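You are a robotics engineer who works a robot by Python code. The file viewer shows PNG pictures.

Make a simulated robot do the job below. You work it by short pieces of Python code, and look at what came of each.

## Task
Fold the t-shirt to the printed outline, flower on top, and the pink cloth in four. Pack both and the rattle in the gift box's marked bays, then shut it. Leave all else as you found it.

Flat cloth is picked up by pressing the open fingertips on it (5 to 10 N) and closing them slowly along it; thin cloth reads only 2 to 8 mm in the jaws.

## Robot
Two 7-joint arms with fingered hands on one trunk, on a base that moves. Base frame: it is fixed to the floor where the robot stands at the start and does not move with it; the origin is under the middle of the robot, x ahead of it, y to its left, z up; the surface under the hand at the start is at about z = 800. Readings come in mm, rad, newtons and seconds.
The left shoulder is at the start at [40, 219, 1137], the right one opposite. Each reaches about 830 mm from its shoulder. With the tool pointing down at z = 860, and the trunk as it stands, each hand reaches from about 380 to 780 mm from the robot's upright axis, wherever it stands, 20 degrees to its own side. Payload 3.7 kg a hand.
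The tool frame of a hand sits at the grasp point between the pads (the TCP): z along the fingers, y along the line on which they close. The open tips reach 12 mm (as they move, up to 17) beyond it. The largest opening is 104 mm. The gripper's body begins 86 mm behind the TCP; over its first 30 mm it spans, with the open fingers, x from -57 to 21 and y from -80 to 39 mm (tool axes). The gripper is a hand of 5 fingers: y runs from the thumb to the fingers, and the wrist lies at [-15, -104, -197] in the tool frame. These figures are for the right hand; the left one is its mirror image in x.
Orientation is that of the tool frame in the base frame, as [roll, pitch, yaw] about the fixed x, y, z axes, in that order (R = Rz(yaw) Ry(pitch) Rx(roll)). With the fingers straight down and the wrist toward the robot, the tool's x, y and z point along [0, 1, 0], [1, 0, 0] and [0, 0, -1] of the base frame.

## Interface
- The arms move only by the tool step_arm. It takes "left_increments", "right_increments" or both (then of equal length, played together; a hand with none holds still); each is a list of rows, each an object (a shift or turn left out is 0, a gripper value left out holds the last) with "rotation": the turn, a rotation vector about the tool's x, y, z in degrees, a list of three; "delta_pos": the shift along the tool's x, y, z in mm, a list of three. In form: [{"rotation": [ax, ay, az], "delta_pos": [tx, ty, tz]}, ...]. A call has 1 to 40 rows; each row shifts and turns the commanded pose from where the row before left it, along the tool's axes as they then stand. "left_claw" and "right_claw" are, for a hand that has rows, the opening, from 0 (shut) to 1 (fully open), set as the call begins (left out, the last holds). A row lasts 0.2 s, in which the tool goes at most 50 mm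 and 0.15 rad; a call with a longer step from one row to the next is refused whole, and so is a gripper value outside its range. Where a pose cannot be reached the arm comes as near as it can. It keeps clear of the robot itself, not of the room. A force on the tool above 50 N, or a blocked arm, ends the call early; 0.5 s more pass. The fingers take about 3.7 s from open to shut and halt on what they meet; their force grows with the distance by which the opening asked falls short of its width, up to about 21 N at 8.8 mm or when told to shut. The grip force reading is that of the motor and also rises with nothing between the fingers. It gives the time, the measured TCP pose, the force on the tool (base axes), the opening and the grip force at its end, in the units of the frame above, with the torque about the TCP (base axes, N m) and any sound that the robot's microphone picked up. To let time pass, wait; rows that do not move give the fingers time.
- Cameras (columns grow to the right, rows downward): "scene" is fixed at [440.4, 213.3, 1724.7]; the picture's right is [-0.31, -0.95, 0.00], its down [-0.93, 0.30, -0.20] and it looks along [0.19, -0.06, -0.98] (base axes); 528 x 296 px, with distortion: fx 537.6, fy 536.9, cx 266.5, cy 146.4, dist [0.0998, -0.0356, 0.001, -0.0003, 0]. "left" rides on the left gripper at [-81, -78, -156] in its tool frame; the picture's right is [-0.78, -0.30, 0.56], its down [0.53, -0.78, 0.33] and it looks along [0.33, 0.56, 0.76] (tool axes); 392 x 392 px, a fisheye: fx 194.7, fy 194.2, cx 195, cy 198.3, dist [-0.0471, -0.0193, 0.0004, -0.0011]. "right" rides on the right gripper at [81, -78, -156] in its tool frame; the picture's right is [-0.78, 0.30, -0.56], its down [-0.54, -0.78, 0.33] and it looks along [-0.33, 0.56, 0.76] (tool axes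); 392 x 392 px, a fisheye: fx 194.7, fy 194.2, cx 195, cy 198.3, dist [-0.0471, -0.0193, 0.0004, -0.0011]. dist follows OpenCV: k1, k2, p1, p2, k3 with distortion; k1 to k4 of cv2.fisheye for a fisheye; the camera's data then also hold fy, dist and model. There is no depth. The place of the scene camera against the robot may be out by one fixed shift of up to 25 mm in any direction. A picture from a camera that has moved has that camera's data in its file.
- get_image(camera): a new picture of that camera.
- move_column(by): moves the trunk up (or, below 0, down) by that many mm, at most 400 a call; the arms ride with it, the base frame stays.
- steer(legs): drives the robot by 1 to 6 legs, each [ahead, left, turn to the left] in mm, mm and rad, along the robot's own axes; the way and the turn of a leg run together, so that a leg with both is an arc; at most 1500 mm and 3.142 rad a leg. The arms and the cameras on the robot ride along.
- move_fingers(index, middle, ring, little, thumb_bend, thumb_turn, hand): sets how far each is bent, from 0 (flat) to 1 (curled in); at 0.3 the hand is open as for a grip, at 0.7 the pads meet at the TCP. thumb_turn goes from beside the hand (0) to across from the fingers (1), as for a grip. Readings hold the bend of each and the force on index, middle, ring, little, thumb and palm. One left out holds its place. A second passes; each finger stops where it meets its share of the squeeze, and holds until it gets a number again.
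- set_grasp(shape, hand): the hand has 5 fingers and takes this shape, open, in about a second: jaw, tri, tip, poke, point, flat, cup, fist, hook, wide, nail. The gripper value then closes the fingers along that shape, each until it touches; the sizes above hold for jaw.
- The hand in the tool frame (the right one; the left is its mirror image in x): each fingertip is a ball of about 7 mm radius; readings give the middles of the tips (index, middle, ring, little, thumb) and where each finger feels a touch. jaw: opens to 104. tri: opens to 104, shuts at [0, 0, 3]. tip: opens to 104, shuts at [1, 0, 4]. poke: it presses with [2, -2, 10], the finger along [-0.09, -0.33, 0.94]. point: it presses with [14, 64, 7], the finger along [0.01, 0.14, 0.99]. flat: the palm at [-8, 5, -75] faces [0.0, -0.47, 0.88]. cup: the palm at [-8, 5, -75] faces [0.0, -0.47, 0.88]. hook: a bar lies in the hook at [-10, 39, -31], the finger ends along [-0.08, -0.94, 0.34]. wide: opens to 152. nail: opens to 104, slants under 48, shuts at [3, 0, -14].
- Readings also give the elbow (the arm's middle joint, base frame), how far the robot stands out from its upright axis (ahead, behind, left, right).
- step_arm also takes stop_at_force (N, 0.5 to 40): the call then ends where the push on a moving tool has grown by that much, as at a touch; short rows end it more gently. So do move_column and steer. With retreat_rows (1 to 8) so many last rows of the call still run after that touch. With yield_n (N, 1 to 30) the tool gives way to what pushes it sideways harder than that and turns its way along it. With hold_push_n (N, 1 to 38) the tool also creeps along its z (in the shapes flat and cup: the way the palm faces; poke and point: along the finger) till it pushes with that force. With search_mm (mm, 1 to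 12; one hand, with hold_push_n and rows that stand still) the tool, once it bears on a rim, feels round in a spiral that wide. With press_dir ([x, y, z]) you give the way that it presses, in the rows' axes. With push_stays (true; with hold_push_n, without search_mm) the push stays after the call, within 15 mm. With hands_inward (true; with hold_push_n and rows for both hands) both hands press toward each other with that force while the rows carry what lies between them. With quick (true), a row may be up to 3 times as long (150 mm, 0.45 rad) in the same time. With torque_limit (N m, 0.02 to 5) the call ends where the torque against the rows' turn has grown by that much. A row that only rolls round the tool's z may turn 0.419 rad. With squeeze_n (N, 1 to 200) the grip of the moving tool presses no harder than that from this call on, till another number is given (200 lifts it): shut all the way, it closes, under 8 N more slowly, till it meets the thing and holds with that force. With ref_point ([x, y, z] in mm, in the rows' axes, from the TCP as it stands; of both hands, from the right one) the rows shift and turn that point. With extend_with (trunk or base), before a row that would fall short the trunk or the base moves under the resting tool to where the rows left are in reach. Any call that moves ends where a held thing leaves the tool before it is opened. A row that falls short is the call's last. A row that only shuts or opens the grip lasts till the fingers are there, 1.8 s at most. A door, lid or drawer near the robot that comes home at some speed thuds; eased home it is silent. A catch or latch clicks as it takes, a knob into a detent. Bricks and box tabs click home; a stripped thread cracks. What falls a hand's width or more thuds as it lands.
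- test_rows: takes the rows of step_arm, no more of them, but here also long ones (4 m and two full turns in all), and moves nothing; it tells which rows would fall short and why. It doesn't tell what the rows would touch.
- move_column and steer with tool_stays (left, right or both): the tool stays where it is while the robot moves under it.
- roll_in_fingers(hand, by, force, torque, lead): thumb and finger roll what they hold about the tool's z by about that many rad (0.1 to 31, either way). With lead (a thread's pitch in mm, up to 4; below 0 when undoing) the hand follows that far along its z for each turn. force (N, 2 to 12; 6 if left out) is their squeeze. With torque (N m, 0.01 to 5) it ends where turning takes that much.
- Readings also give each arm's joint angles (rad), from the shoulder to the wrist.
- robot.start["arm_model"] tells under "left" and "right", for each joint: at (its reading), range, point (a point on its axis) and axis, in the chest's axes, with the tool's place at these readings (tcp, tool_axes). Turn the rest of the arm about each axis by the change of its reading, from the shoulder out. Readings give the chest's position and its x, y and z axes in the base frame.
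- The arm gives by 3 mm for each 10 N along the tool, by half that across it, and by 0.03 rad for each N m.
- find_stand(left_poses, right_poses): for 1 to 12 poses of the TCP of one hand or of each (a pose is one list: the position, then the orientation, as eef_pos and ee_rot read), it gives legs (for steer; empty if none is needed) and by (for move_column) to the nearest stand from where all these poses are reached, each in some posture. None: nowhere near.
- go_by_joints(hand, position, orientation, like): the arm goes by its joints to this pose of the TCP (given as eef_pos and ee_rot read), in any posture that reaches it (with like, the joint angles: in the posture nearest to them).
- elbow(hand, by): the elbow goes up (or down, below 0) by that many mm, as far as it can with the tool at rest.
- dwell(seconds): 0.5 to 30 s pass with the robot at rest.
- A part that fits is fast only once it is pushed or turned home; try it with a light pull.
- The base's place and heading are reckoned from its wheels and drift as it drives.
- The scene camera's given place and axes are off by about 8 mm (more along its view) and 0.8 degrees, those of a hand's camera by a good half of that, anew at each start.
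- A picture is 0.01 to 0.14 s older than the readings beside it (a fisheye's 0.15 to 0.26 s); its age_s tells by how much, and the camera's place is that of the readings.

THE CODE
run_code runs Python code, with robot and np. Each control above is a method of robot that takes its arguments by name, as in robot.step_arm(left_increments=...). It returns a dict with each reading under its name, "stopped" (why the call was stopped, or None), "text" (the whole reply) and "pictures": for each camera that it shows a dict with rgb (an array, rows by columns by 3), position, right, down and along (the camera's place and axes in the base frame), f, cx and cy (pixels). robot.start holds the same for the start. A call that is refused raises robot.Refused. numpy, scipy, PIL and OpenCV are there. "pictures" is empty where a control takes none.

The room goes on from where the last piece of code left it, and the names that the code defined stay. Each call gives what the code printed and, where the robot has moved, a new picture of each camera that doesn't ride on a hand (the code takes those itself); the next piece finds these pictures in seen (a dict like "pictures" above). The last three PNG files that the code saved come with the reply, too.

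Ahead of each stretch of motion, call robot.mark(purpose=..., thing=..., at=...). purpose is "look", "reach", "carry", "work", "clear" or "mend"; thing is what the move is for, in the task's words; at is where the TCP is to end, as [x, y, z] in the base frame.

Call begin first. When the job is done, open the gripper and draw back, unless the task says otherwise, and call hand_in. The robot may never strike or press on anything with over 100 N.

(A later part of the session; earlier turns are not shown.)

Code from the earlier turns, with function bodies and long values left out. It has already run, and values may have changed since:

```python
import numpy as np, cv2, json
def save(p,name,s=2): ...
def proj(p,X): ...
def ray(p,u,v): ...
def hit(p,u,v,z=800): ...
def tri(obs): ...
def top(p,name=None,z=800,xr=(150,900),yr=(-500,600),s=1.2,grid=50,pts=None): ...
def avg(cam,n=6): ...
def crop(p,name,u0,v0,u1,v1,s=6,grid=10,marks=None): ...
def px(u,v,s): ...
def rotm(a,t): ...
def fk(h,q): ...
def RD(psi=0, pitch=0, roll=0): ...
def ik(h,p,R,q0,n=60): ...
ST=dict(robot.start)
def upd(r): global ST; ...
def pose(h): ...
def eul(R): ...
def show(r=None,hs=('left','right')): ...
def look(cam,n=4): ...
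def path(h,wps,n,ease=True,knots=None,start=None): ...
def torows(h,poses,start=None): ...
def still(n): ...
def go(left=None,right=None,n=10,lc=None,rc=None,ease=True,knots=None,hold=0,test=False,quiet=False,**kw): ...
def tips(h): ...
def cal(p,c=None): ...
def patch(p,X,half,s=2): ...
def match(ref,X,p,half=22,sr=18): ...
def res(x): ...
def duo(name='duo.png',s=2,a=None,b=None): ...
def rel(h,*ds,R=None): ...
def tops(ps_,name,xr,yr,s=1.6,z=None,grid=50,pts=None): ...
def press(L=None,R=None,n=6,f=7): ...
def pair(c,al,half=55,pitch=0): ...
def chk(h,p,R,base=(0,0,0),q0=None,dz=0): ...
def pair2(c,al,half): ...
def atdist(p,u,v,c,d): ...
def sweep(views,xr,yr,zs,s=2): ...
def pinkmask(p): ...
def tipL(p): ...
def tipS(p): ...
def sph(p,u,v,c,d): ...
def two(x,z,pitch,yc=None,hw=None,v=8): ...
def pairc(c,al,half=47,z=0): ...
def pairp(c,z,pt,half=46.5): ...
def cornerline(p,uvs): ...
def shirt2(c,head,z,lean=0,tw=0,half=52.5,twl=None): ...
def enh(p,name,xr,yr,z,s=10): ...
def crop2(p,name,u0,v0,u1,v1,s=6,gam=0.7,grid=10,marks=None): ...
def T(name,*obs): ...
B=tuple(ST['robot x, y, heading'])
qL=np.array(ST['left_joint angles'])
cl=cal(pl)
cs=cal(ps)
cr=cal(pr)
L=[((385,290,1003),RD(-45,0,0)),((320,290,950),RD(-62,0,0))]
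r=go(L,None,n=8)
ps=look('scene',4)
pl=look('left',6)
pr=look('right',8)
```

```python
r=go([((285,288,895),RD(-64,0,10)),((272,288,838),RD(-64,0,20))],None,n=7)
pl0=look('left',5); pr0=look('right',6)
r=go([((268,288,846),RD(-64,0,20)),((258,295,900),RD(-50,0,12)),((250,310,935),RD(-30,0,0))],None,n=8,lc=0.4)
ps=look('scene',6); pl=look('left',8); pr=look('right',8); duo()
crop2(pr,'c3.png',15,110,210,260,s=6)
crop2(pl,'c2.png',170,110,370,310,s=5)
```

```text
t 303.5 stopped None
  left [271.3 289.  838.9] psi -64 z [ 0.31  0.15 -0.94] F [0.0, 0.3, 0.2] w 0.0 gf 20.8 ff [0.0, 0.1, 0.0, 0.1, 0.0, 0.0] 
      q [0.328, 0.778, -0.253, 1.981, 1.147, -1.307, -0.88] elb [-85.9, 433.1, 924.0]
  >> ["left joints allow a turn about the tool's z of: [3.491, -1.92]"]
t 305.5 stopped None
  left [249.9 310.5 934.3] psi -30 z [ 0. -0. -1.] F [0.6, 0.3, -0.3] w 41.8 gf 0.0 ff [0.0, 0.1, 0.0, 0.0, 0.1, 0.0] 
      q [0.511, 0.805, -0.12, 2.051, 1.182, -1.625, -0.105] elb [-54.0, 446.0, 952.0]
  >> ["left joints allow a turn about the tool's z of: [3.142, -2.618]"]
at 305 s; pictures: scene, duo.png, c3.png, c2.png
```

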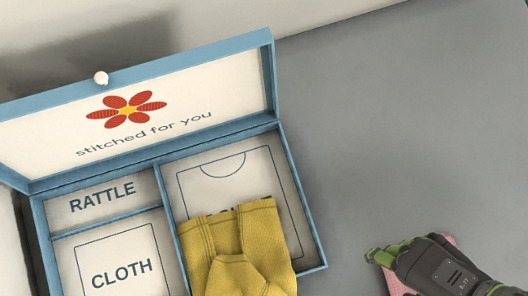

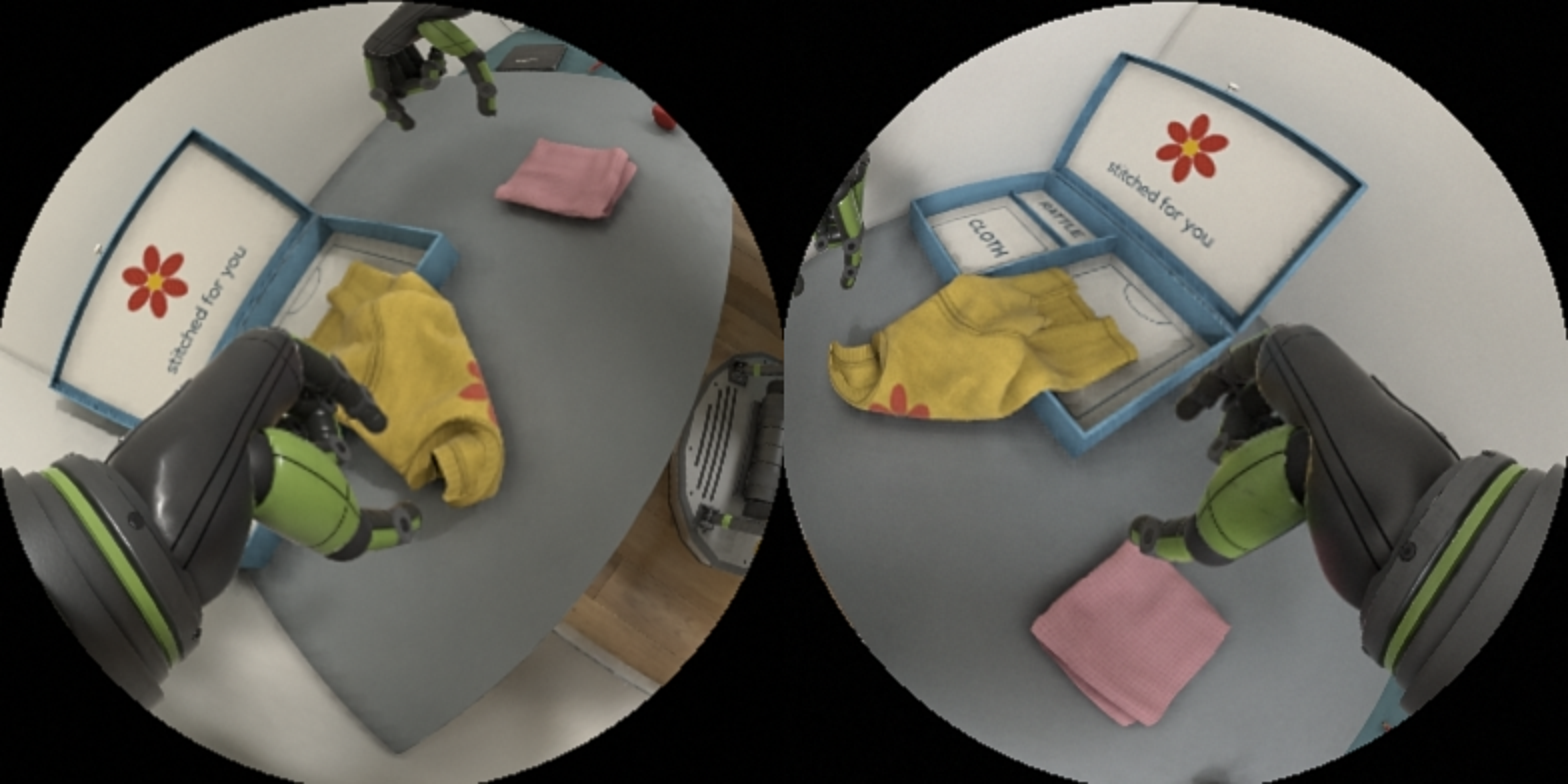

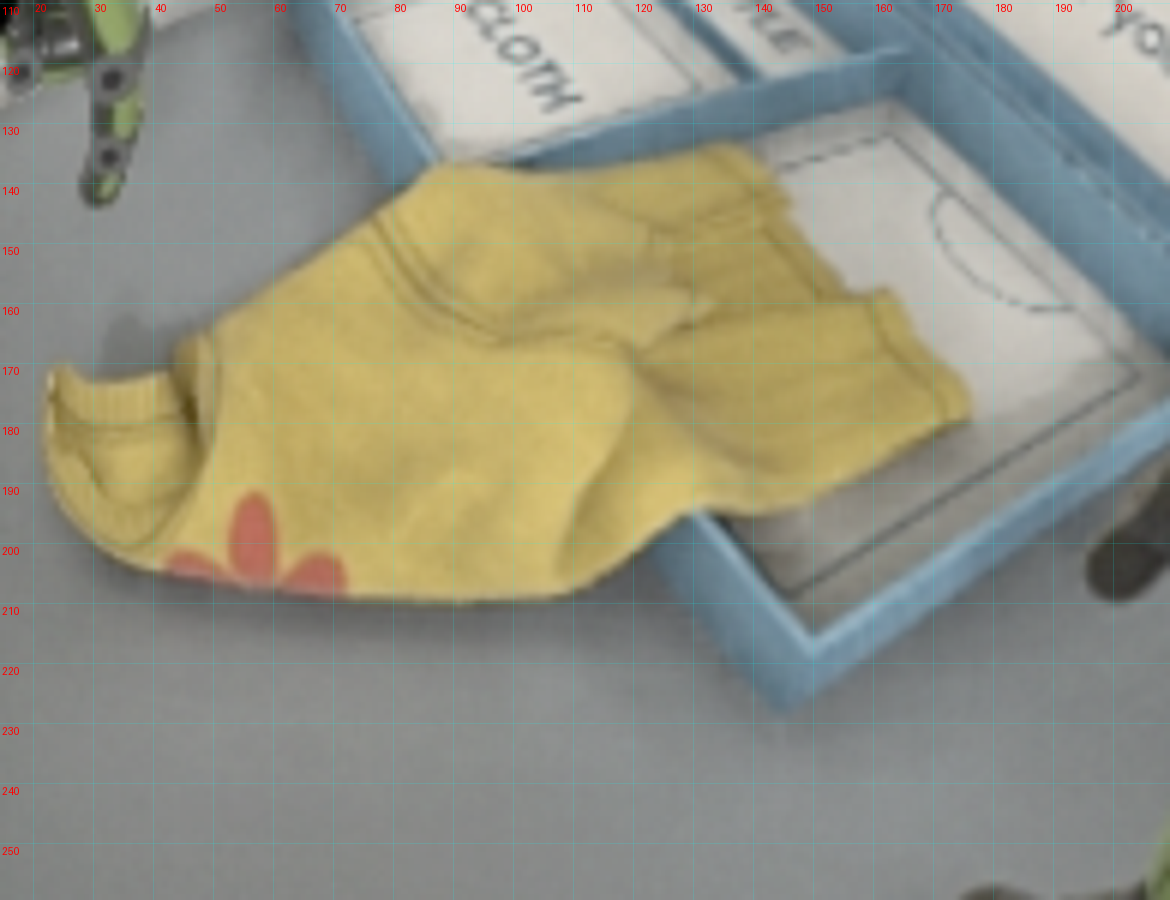

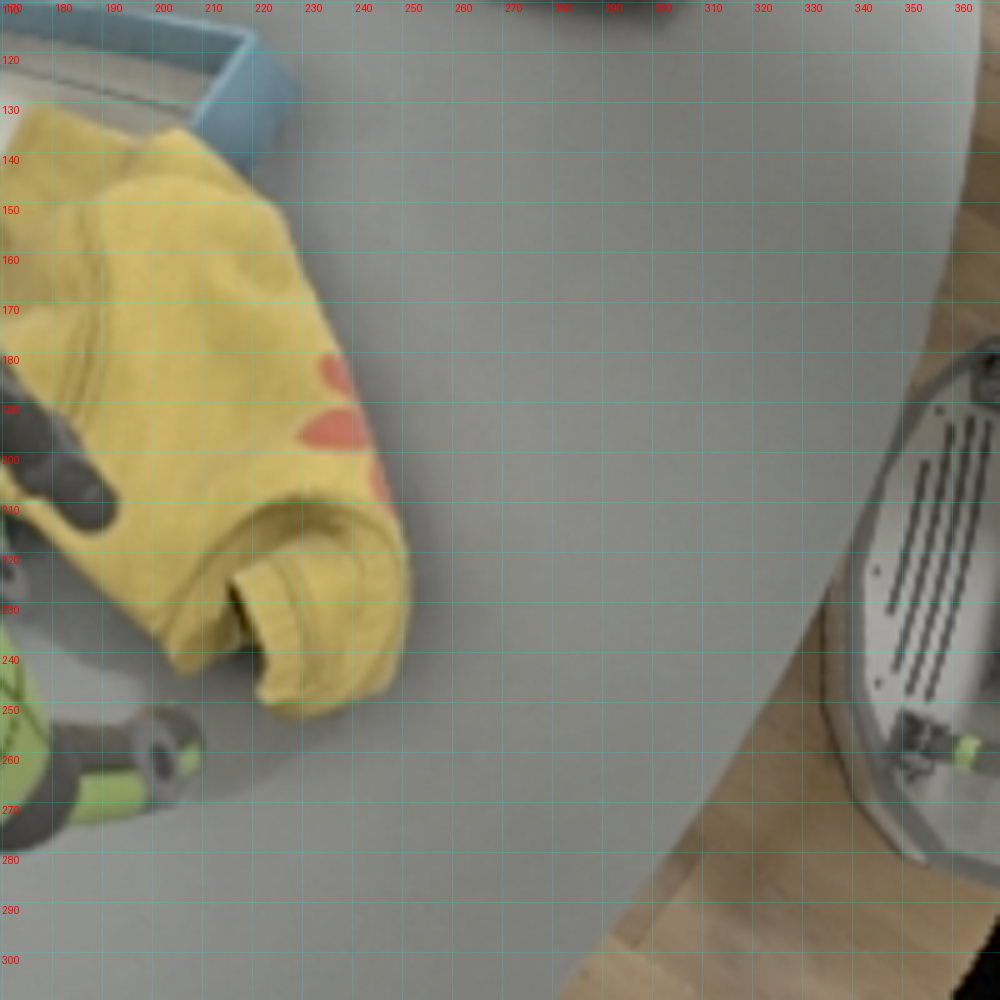

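```python
pl=look('left',12); pr=look('right',12); ps=look('scene',8)
cl=cal(pl); cs=cal(ps); cr=cal(pr)
crop2(pl,'c2.png',150,170,270,280,s=9,gam=0.6)
crop2(pr,'c3.png',15,135,105,215,s=12,gam=0.6)
crop2(ps,'c1.png',160,180,320,296,s=6)
```

```text
at 305 s; pictures: c2.png, c3.png, c1.png
```

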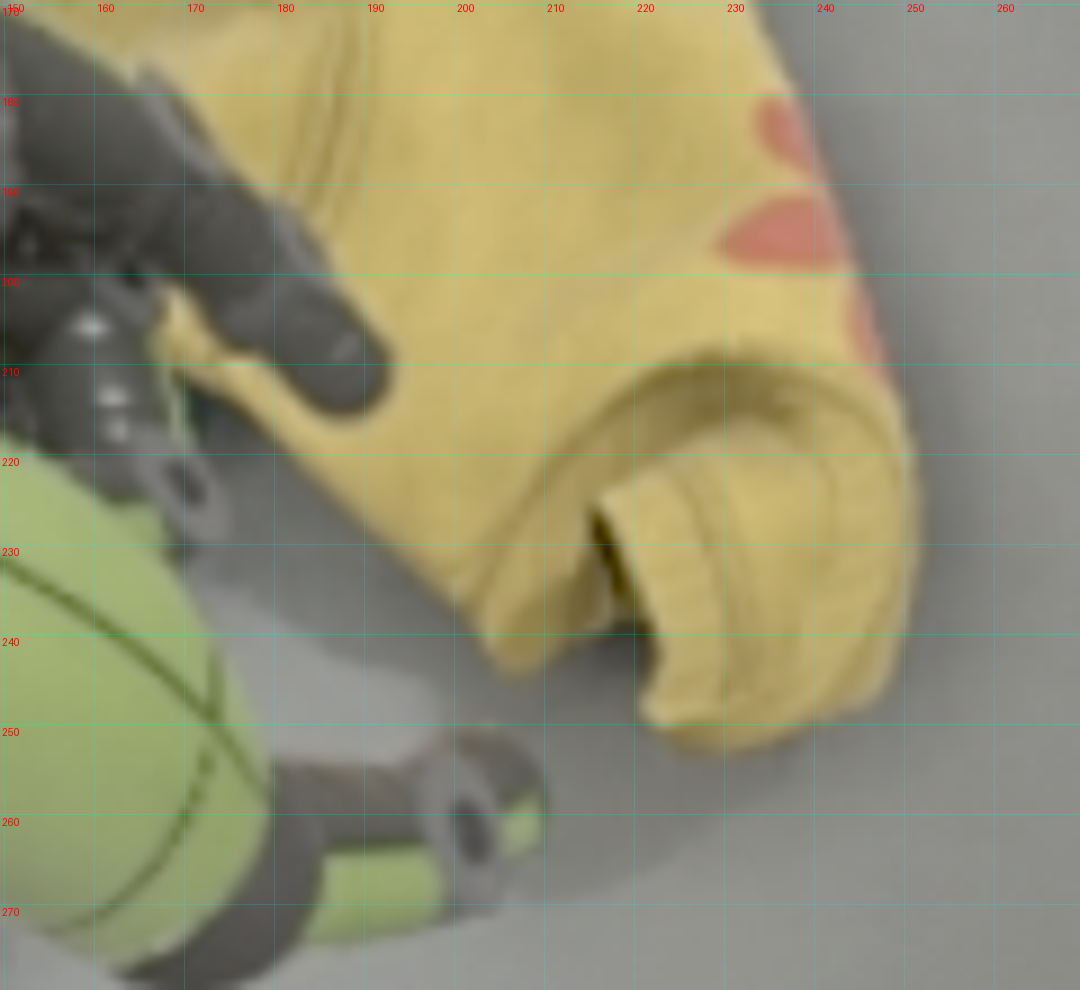

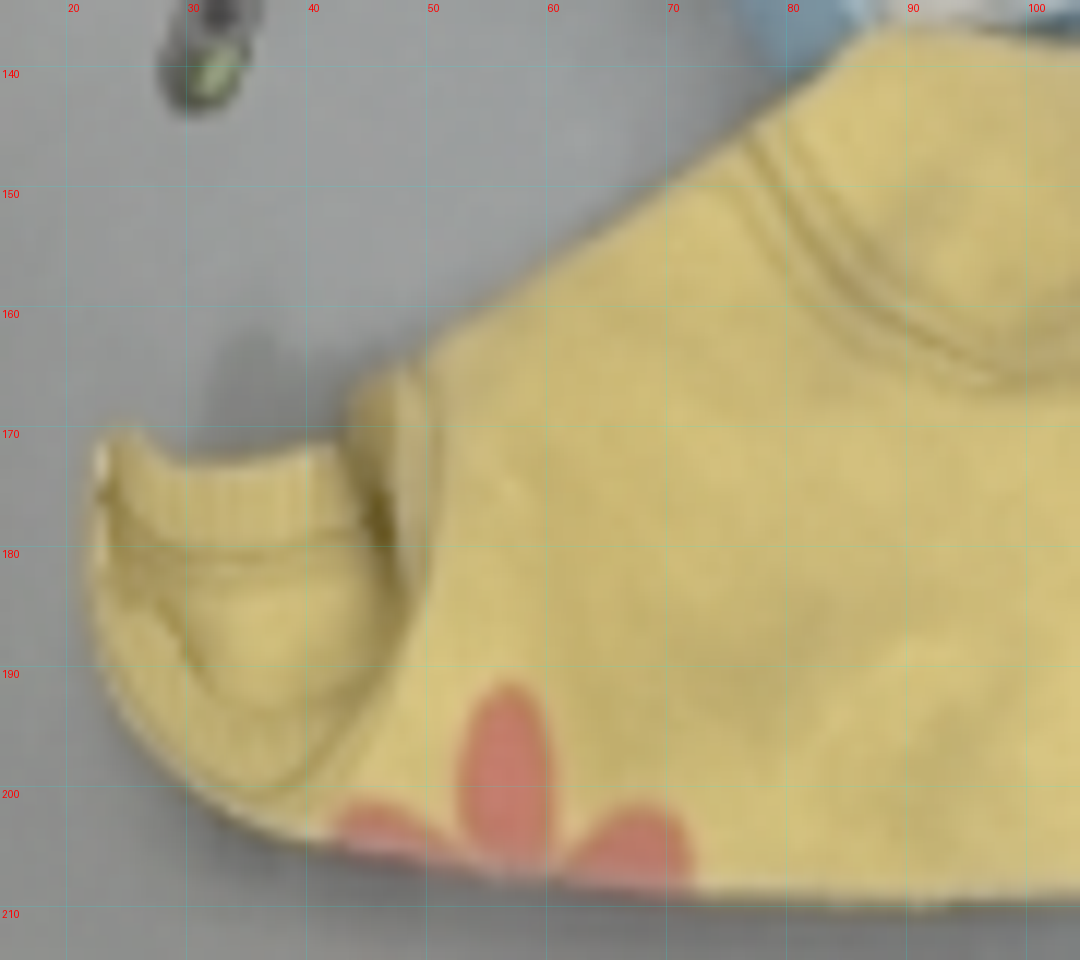

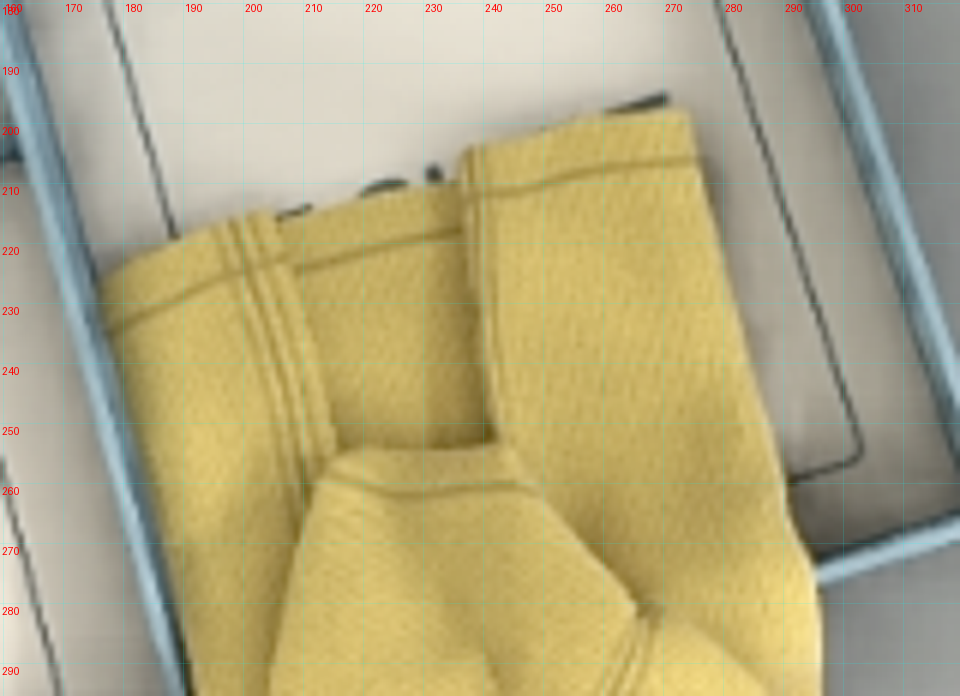

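```python
T('collarR pt',(cl,207,243),(cr,44,167)); T('seamR',(cl,202,237),(cr,49,164)); T('collarL pt',(cl,222,249),(cr,24,170.5)); T('petal',(cl,229,197),(cr,57,191.5))
T('armpitR',(cs,266,281),(cr,119,168)); T('cuff bot',(cs,243,253),(cr,132,160)); T('cuff fold',(cs,215,255),(cr,127,150))
for z in (815,830,845): print(z,'shoulder pt R',hit(cr,77,145,z).round(0),hit(cl,172,212,z+7).round(0),'edge',hit(cl,185,223,z+7).round(0),hit(cr,60,157,z).round(0),'ridge',hit(cr,60,207,z).round(0),hit(cr,107,208,z).round(0))
print('hem',[hit(cs,u,v,810).round(0)[:2] for u,v in[(176,226),(274,198),(290,264)]])
print('box corner top R',hit(cr,149.5,218,840).round(0),'L',hit(cl,218,116.5,847).round(0),'S',hit(cs,327,266.5,840).round(0))
print('outline near-right R',hit(cr,146,209,804).round(0))
```

```text
collarR pt [295. 334. 820.] [[0.4, 0.1], [0.1, -0.3]]
seamR [307. 331. 824.] [[0.2, 0.0], [0.1, -0.2]]
collarL pt [249. 320. 855.] [[1.2, 0.1], [0.4, -0.8]]
petal [296. 254. 834.] [[0.8, 0.1], [0.3, -0.7]]
armpitR [411. 222. 852.] [[-0.4, 0.8], [0.7, 0.2]]
cuff bot [463. 244. 826.] [[-0.3, 0.5], [0.5, 0.1]]
cuff fold [477. 285. 815.] [[0.9, -1.7], [-1.3, -0.3]]
815 shoulder pt R [386. 354. 815.] [394. 330. 822.] edge [354. 331. 822.] [338. 342. 815.] ridge [289. 235. 815.] [361. 186. 815.]
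830 shoulder pt R [379. 339. 830.] [380. 327. 837.] edge [342. 328. 837.] [333. 328. 830.] ridge [287. 226. 830.] [356. 179. 830.]
845 shoulder pt R [372. 324. 845.] [366. 324. 852.] edge [330. 325. 852.] [329. 313. 845.] ridge [285. 217. 845.] [350. 173. 845.]
hem [array([540., 334.]), array([532., 167.]), array([423., 177.])]
box corner top R [398. 122. 840.] L [401. 127. 847.] S [402. 124. 840.]
outline near-right R [425. 148. 804.]
at 305 s; pictures: none, as the robot has not moved
```

```python
robot.mark(purpose='mend',thing='t-shirt',at=[320,322,836])
B=tuple(ST['robot x, y, heading']); qL=np.array(ST['left_joint angles'])
Rg=RD(-58,26,0); C=np.array([321,321,836.])
print(chk('left',C,Rg,base=B,q0=qL))
L=[(C-45*Rg[:,2],Rg)]
go(L+[(C,Rg)],None,n=10,test=True)
r=go(L,None,n=7,lc=0.38)
pl=look('left',8); pr=look('right',8); duo()
crop2(pl,'c2.png',140,160,290,300,s=7,gam=0.6)
print(tips('left').round(0))
```

```text
err0/0 mg0.68 q[ 0.46  0.7  -0.18  1.35  1.74 -1.32 -1.22] elb[-46. 419. 928.]
TEST every row is in reach
left fingertips at the last pose, as now bent (base frame): [[335.0, 298.0, 845.0], [316.0, 347.0, 877.0], [326.0, 360.0, 883.0], [333.0, 369.0, 888.0], [308.0, 342.0, 821.0]]
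t 307.4 stopped None
  left [311.  337.3 877.1] psi -58 z [ 0.23 -0.37 -0.9 ] F [0.2, -0.4, -0.1] w 39.1 gf 0.1 ff [0.0, 0.0, 0.1, 0.0, 0.1, 0.0] 
      q [0.48, 0.649, 0.005, 1.429, 1.634, -1.491, -1.108] elb [-39.9, 413.0, 920.0]
  >> ["left joints allow a turn about the tool's z of: [2.094, -3.665]"]
[[325. 315. 885.]
 [306. 363. 918.]
 [316. 377. 923.]
 [325. 387. 929.]
 [299. 357. 861.]]
at 307 s; pictures: scene, duo.png, c2.png
```

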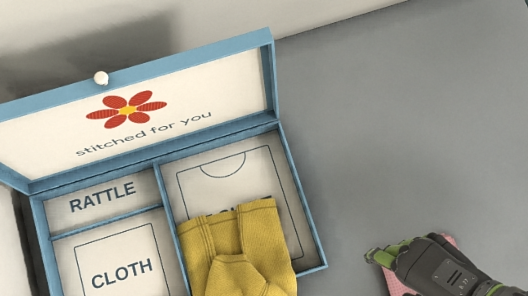

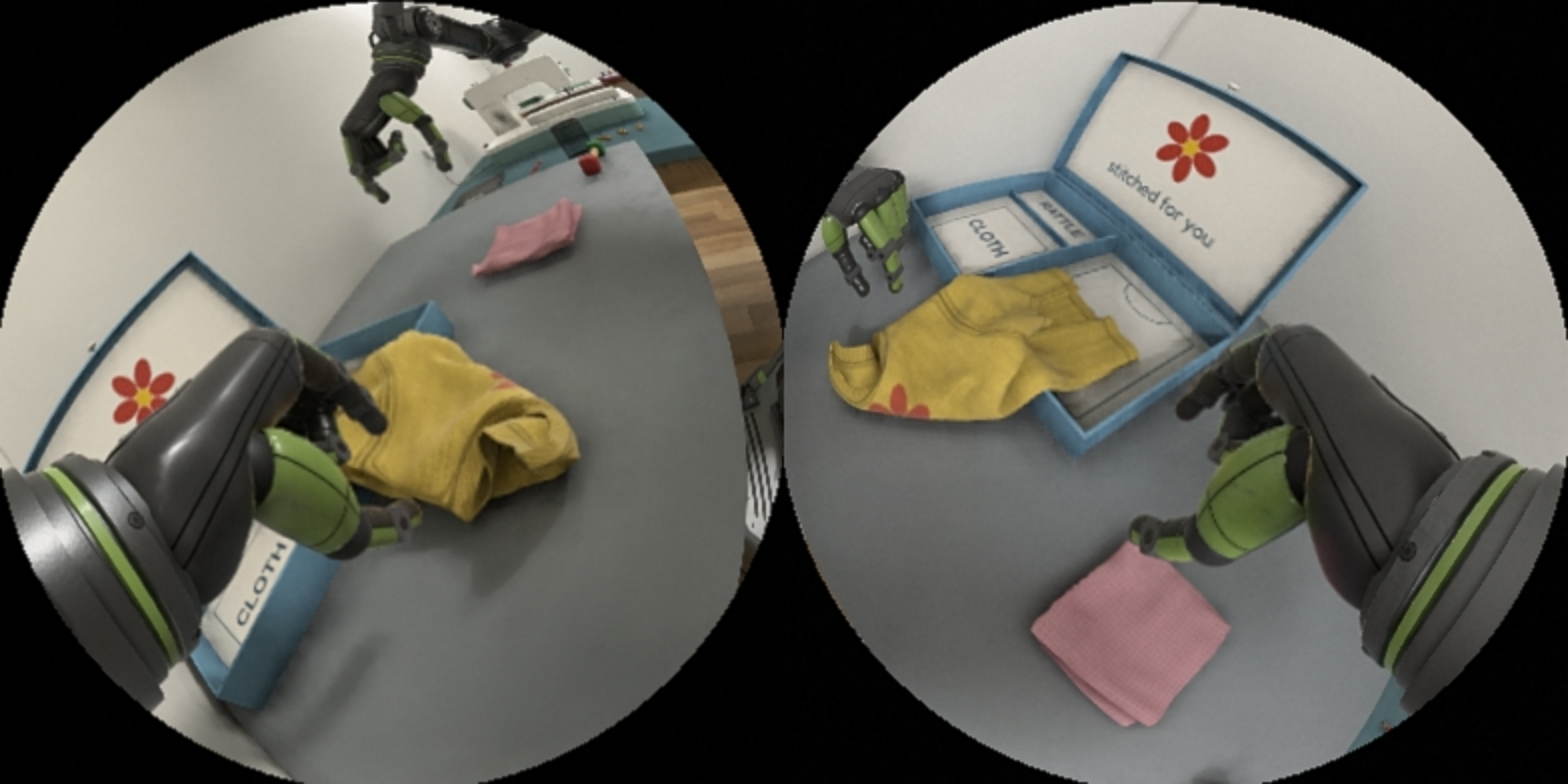

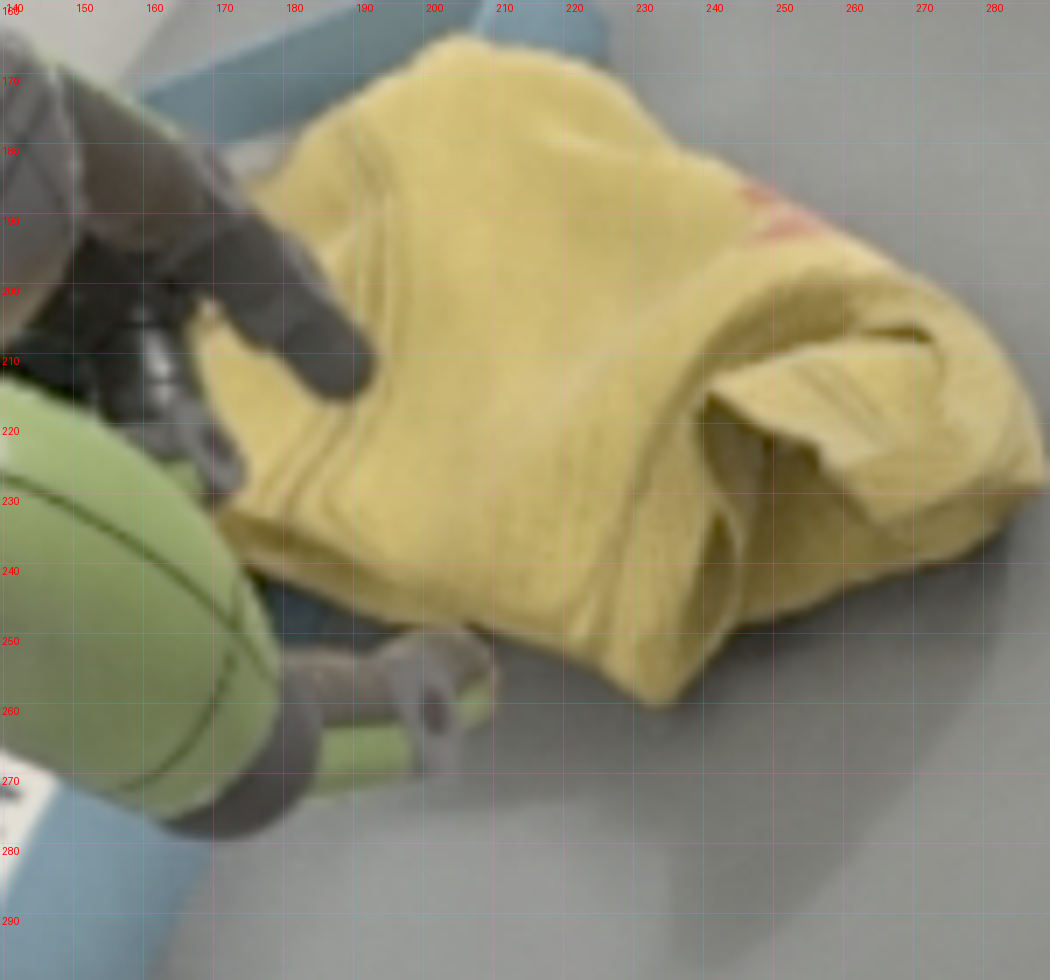

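```python
cl1=cl; cl=cal(pl); cr=cal(pr)
T('seam 3',(cl1,202,237),(cl,223,252.5),(cr,49,164)); T('seam LL',(cl1,202,237),(cl,223,252.5)); T('pt 3',(cl1,207,243),(cl,233,260),(cr,44,167))
T('shoulder pt',(cl,179.5,233),(cr,77,145))
for z in (808,815,822): print(z,[hit(cl,*uv,z).round(0) for uv in[(244,249),(270,240),(185,243),(172,238)]])
for d in ([316,323,829],[316,323,833]):
    C=np.array(d,float); print([np.round(proj(cl,C+Rg@np.array(t)),0) for t in (ST['left_fingertips'][0],ST['left_fingertips'][4],[-1,-4,3])])
```

```text
seam 3 [308. 332. 824.] [[-0.8, 0.0], [2.9, -0.3], [0.5, -0.9]]
seam LL [310. 332. 824.] [[-1.3, -0.3], [2.0, -0.0]]
pt 3 [297. 337. 818.] [[-0.6, 0.8], [2.4, -1.1], [0.8, -0.7]]
shoulder pt [371. 321. 850.] [[0.9, 0.0], [0.2, -0.6]]
808 [array([297., 319., 808.]), array([265., 308., 808.]), array([410., 312., 808.]), array([453., 303., 808.])]
815 [array([292., 323., 815.]), array([261., 312., 815.]), array([401., 316., 815.]), array([441., 307., 815.])]
822 [array([287., 326., 822.]), array([258., 316., 822.]), array([391., 320., 822.]), array([430., 312., 822.])]
[array([215., 225.]), array([231., 265.]), array([224., 246.])]
[array([213., 223.]), array([229., 264.]), array([222., 245.])]
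at 307 s; pictures: none, as the robot has not moved
```

```python
C=np.array([319,321,831.])
r=go([(C+[-2,4,0],Rg)],None,n=5,stop_at_force=4)
pl0=look('left',4)
r=go([(C,Rg)],None,n=8,lc=0)
pl1=look('left',4)
r=go([((314,305,875),RD(-50,20,0))],None,n=4)
pl=look('left',6); pr=look('right',6); duo()
crop2(pl0,'c1.png',140,160,290,300,s=5,gam=0.6); crop2(pl1,'c2.png',140,160,290,300,s=5,gam=0.6)
```

```text
t 309.8 stopped None
  left [316.5 325.5 829.7] psi -58 z [ 0.23 -0.37 -0.9 ] F [0.0, -0.5, -0.2] w 39.1 gf 0.0 ff [0.0, 0.1, 0.0, 0.0, 0.1, 0.0] 
      q [0.438, 0.595, -0.019, 1.367, 1.599, -1.436, -1.206] elb [-43.0, 398.2, 905.9]
  >> ["left joints allow a turn about the tool's z of: [2.094, -2.967]"]
t 313.8 stopped None
  left [319.5 320.7 831.7] psi -59 z [ 0.24 -0.37 -0.9 ] F [0.1, -0.5, -0.2] w 0.0 gf 20.7 ff [0.0, 0.0, 0.1, 0.0, 0.0, 0.1] 
      q [0.445, 0.588, -0.028, 1.372, 1.593, -1.435, -1.208] elb [-39.9, 395.9, 905.0]
  >> ["left joints allow a turn about the tool's z of: [2.094, -2.967]"]
t 315.1 stopped None
  left [314.6 305.4 874.6] psi -50 z [ 0.22 -0.26 -0.94] F [0.1, -0.5, -0.4] w 0.0 gf 3.4 ff [0.1, 0.0, 0.1, 0.0, 0.0, 0.0] 
      q [0.428, 0.639, -0.049, 1.642, 1.449, -1.372, -0.843] elb [-50.0, 407.9, 911.0]
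  >> ["left joints allow a turn about the tool's z of: [2.443, -2.094]"]
at 315 s; pictures: scene, duo.png, c1.png, c2.png
```

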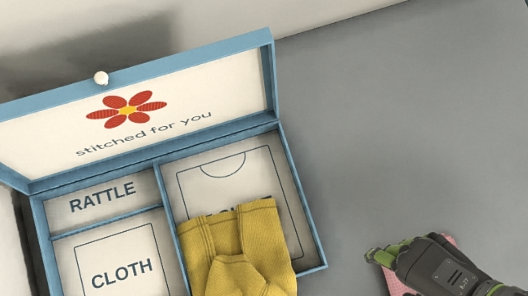

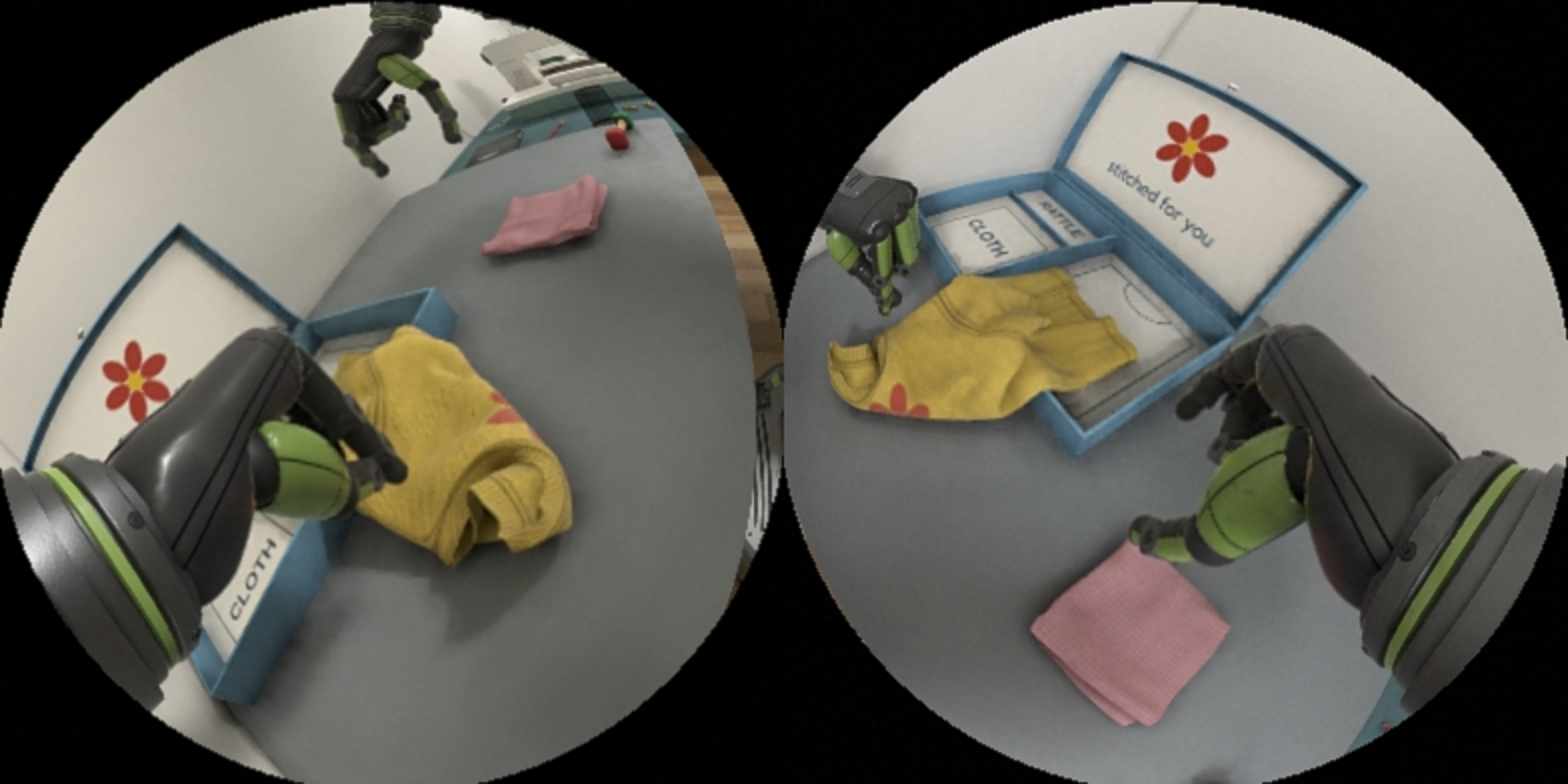

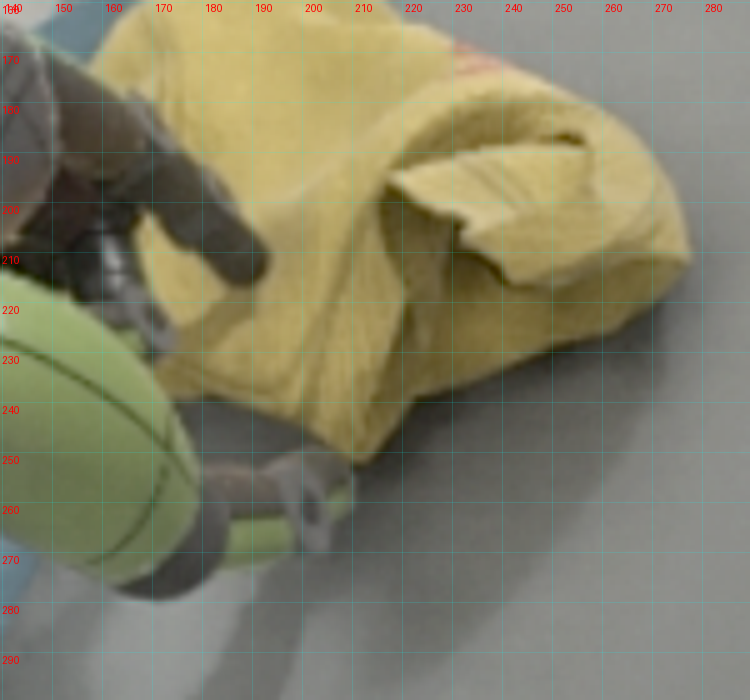

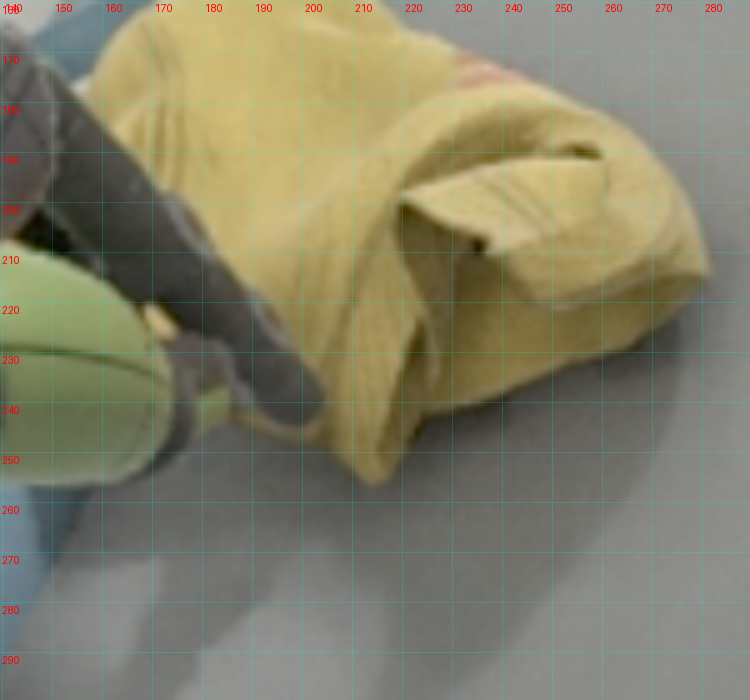

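```python
c0=cal(pl0); c1_=cal(pl1); c2_=cal(pl)
crop2(pl,'c2.png',170,190,300,300,s=7,gam=0.6)
T('seam',(cl1,202,237),(cl,223,252.5),(c0,199.5,244),(c1_,203,248))
T('pt',(cl1,207,243),(cl,233,260),(c0,212,252),(c1_,214,256.5))
T('pt close',(cl,233,260),(c0,212,252),(c1_,214,256.5))
T('hump',(cl1,215,225),(cl,240.5,215),(c0,217,195),(c1_,219,198.5))
print(tips('left').round(0), ST['left_fingertips'])
print('thumb at pl0', pl0['tool'][0]+pl0['tool'][1]@np.array([0,-26,2.]), 'idx',pl0['tool'][0]+pl0['tool'][1]@np.array([-3,26,3.6]))
```

```text
seam [312. 332. 820.] [[-0.9, -0.4], [2.5, 1.6], [0.2, -1.5], [-1.5, -0.1]]
pt [302. 336. 811.] [[-0.3, -0.4], [2.1, 1.0], [-1.0, -0.9], [-0.9, -0.0]]
pt close [324. 326. 788.] [[-0.1, 0.3], [0.1, -0.3], [0.0, -0.1]]
hump [284. 300. 848.] [[0.5, -0.1], [1.1, 0.6], [-0.9, -0.8], [-1.2, 0.5]]
[[307. 306. 871.]
 [308. 327. 919.]
 [318. 342. 925.]
 [323. 351. 932.]
 [320. 309. 875.]] [[-4.9, -6.2, 1.1], [8.5, -4.1, -49.1], [25.8, -7.3, -56.6], [35.7, -8.3, -64.1], [7.1, 0.8, -0.2]]
thumb at pl0 [304.43468888 344.50060933 816.53166249] idx [327.3262792  302.81800873 837.84118853]
at 315 s; pictures: c2.png
```

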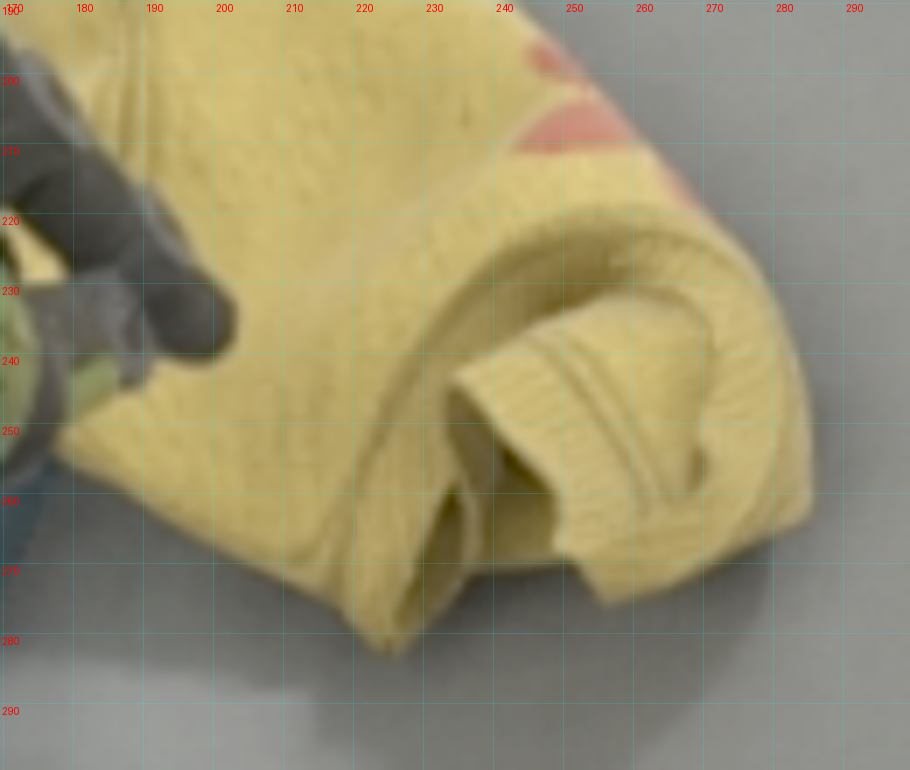

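```python
r=upd(robot.set_grasp(shape='jaw',hand='left'))
Rg=RD(-66,16,0); C=np.array([321,324,826.])
r=go([(C+[-4,6,30],Rg),(C,Rg)],None,n=8,lc=0.4,stop_at_force=3)
print(tips('left').round(0))
pl0=look('left',4)
crop2(pl0,'c1.png',140,160,290,300,s=6,gam=0.6)
```

```text
t 319.1 stopped None
  left [320.6 323.7 826. ] psi -66 z [ 0.11 -0.25 -0.96] F [-0.2, -0.6, -0.1] w 42.2 gf 0.0 ff [0.1, 0.1, 0.0, 0.0, 0.1, 0.0] 
      q [0.586, 0.613, -0.176, 1.3, 1.513, -1.543, -1.216] elb [-11.9, 404.9, 927.9]
  >> ["left joints allow a turn about the tool's z of: [1.92, -3.142]"]
[[327. 296. 829.]
 [342. 303. 830.]
 [358. 310. 834.]
 [370. 317. 845.]
 [310. 348. 815.]]
at 319 s; pictures: scene, c1.png
```

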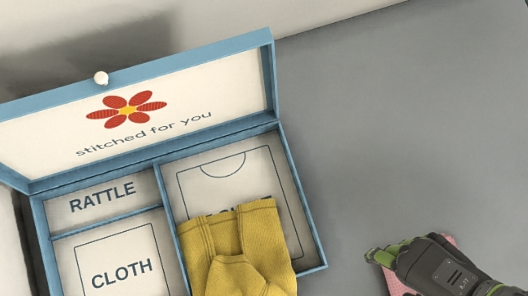

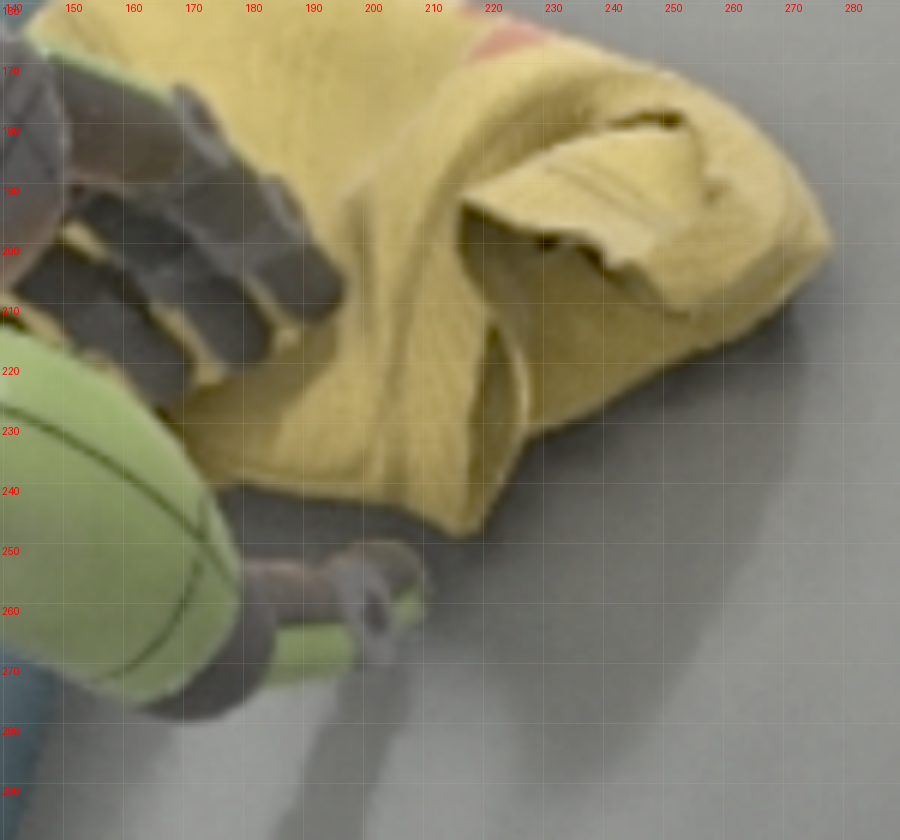

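```python
r=go([((320,325,821),None)],None,n=9,lc=0,stop_at_force=6)
pl1=look('left',4)
crop2(pl1,'c2.png',140,160,290,300,s=6,gam=0.6)
print(tips('left').round(0))
```

```text
t 323.2 stopped None
  left [320.  325.7 821.9] psi -66 z [ 0.11 -0.25 -0.96] F [0.3, -0.6, -0.1] w 0.0 gf 21.4 ff [0.0, 0.1, 0.0, 0.1, 0.0, 0.0] 
      q [0.583, 0.613, -0.176, 1.292, 1.513, -1.539, -1.23] elb [-12.9, 405.0, 927.0]
  >> ["left joints allow a turn about the tool's z of: [1.92, -3.142]"]
[[315. 321. 819.]
 [332. 331. 818.]
 [345. 338. 822.]
 [359. 345. 834.]
 [322. 326. 821.]]
at 324 s; pictures: scene, c2.png
```

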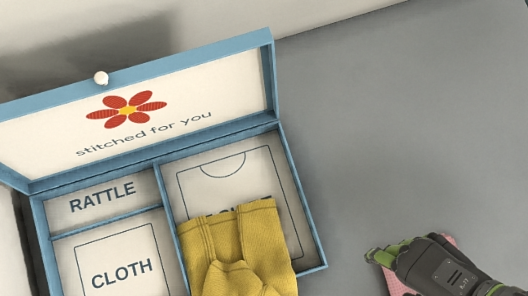

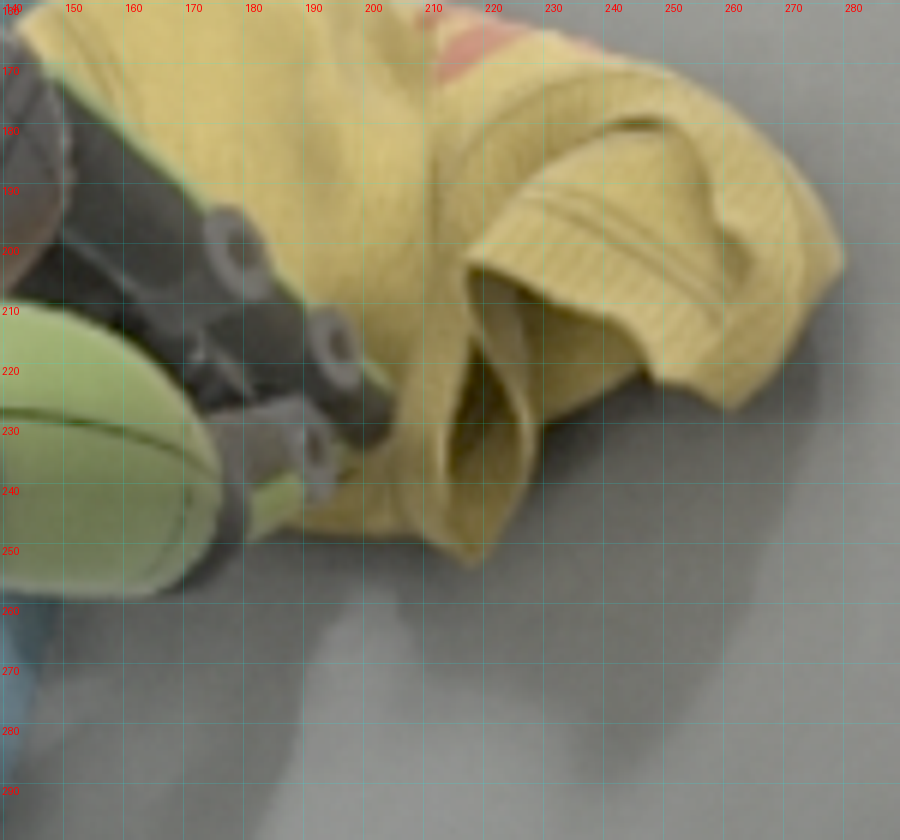

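```python
Rg=RD(-72,4,0)
r=go([((320,325,838),RD(-69,10,0))],None,n=4,lc=0.27,quiet=True)
pl0=look('left',4); c0=cal(pl0)
crop2(pl0,'c1.png',140,160,290,300,s=6,gam=0.6)
print(tips('left').round(0))
```

```text
>> ["left joints allow a turn about the tool's z of: [1.92, -2.443]"]
[[322. 302. 838.]
 [338. 308. 838.]
 [354. 314. 841.]
 [368. 321. 854.]
 [313. 344. 832.]]
at 327 s; pictures: scene, c1.png
```

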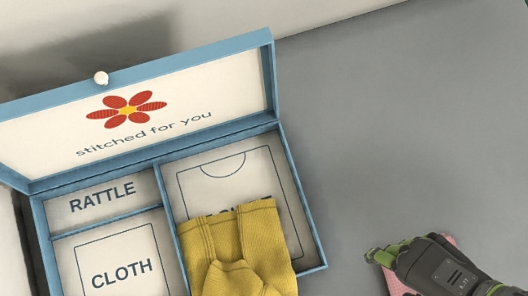

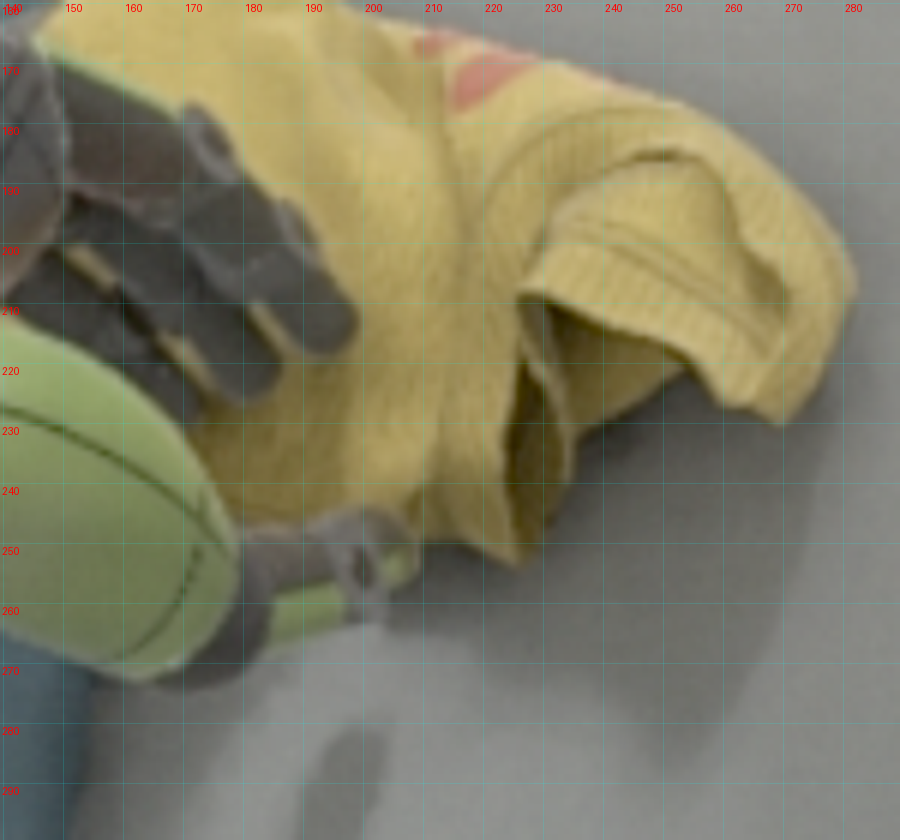

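```python
for z in (806,812,818): print(z,[hit(c0,*uv,z).round(0) for uv in[(211,249.5),(226,253.5),(235,233),(252,221.5)]])
```

```text
806 [array([319., 334., 806.]), array([300., 340., 806.]), array([291., 320., 806.]), array([272., 311., 806.])]
812 [array([315., 336., 812.]), array([297., 342., 812.]), array([288., 322., 812.]), array([269., 313., 812.])]
818 [array([311., 338., 818.]), array([294., 344., 818.]), array([285., 325., 818.]), array([267., 316., 818.])]
at 327 s; pictures: none, as the robot has not moved
```

```python
r=go([((320,327,823),Rg)],None,n=3,quiet=True)
r=go([],None,n=6,hold_push_n=7)
pl0=look('left',4)
p,R=pose('left')
r=go([(p+[-4,13,0],None)],None,n=8,lc=0,hold_push_n=7)
pl1=look('left',4)
crop2(pl0,'c1.png',140,160,290,300,s=6,gam=0.6); crop2(pl1,'c2.png',140,160,290,300,s=6,gam=0.6)
print(tips('left').round(0))
```

```text
>> ["left joints allow a turn about the tool's z of: [1.92, -3.316]"]
t 329.2 stopped None
  left [320.4 326.1 817.1] psi -72 z [ 0.03 -0.07 -1.  ] F [0.0, -0.2, 6.5] w 25.8 gf 0.0 ff [0.0, 0.1, 0.0, 0.1, 0.0, 0.0] 
      q [0.691, 0.609, -0.316, 1.276, 1.396, -1.616, -1.229] elb [10.0, 406.0, 943.8]
  >> ["left joints allow a turn about the tool's z of: [1.92, -3.316]"]
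t 332.6 stopped None
  left [316.9 338.  817.9] psi -72 z [ 0.03 -0.07 -1.  ] F [0.3, -2.5, 8.4] w 0.0 gf 20.8 ff [0.0, 0.0, 0.0, 0.0, 0.0, 0.0] 
      q [0.691, 0.627, -0.307, 1.26, 1.407, -1.628, -1.251] elb [6.8, 409.9, 947.0]
  >> ["left joints allow a turn about the tool's z of: [1.92, -4.887]"]
[[312. 331. 813.]
 [328. 337. 813.]
 [345. 347. 818.]
 [358. 352. 830.]
 [314. 346. 814.]]
at 333 s; pictures: scene, c1.png, c2.png
```

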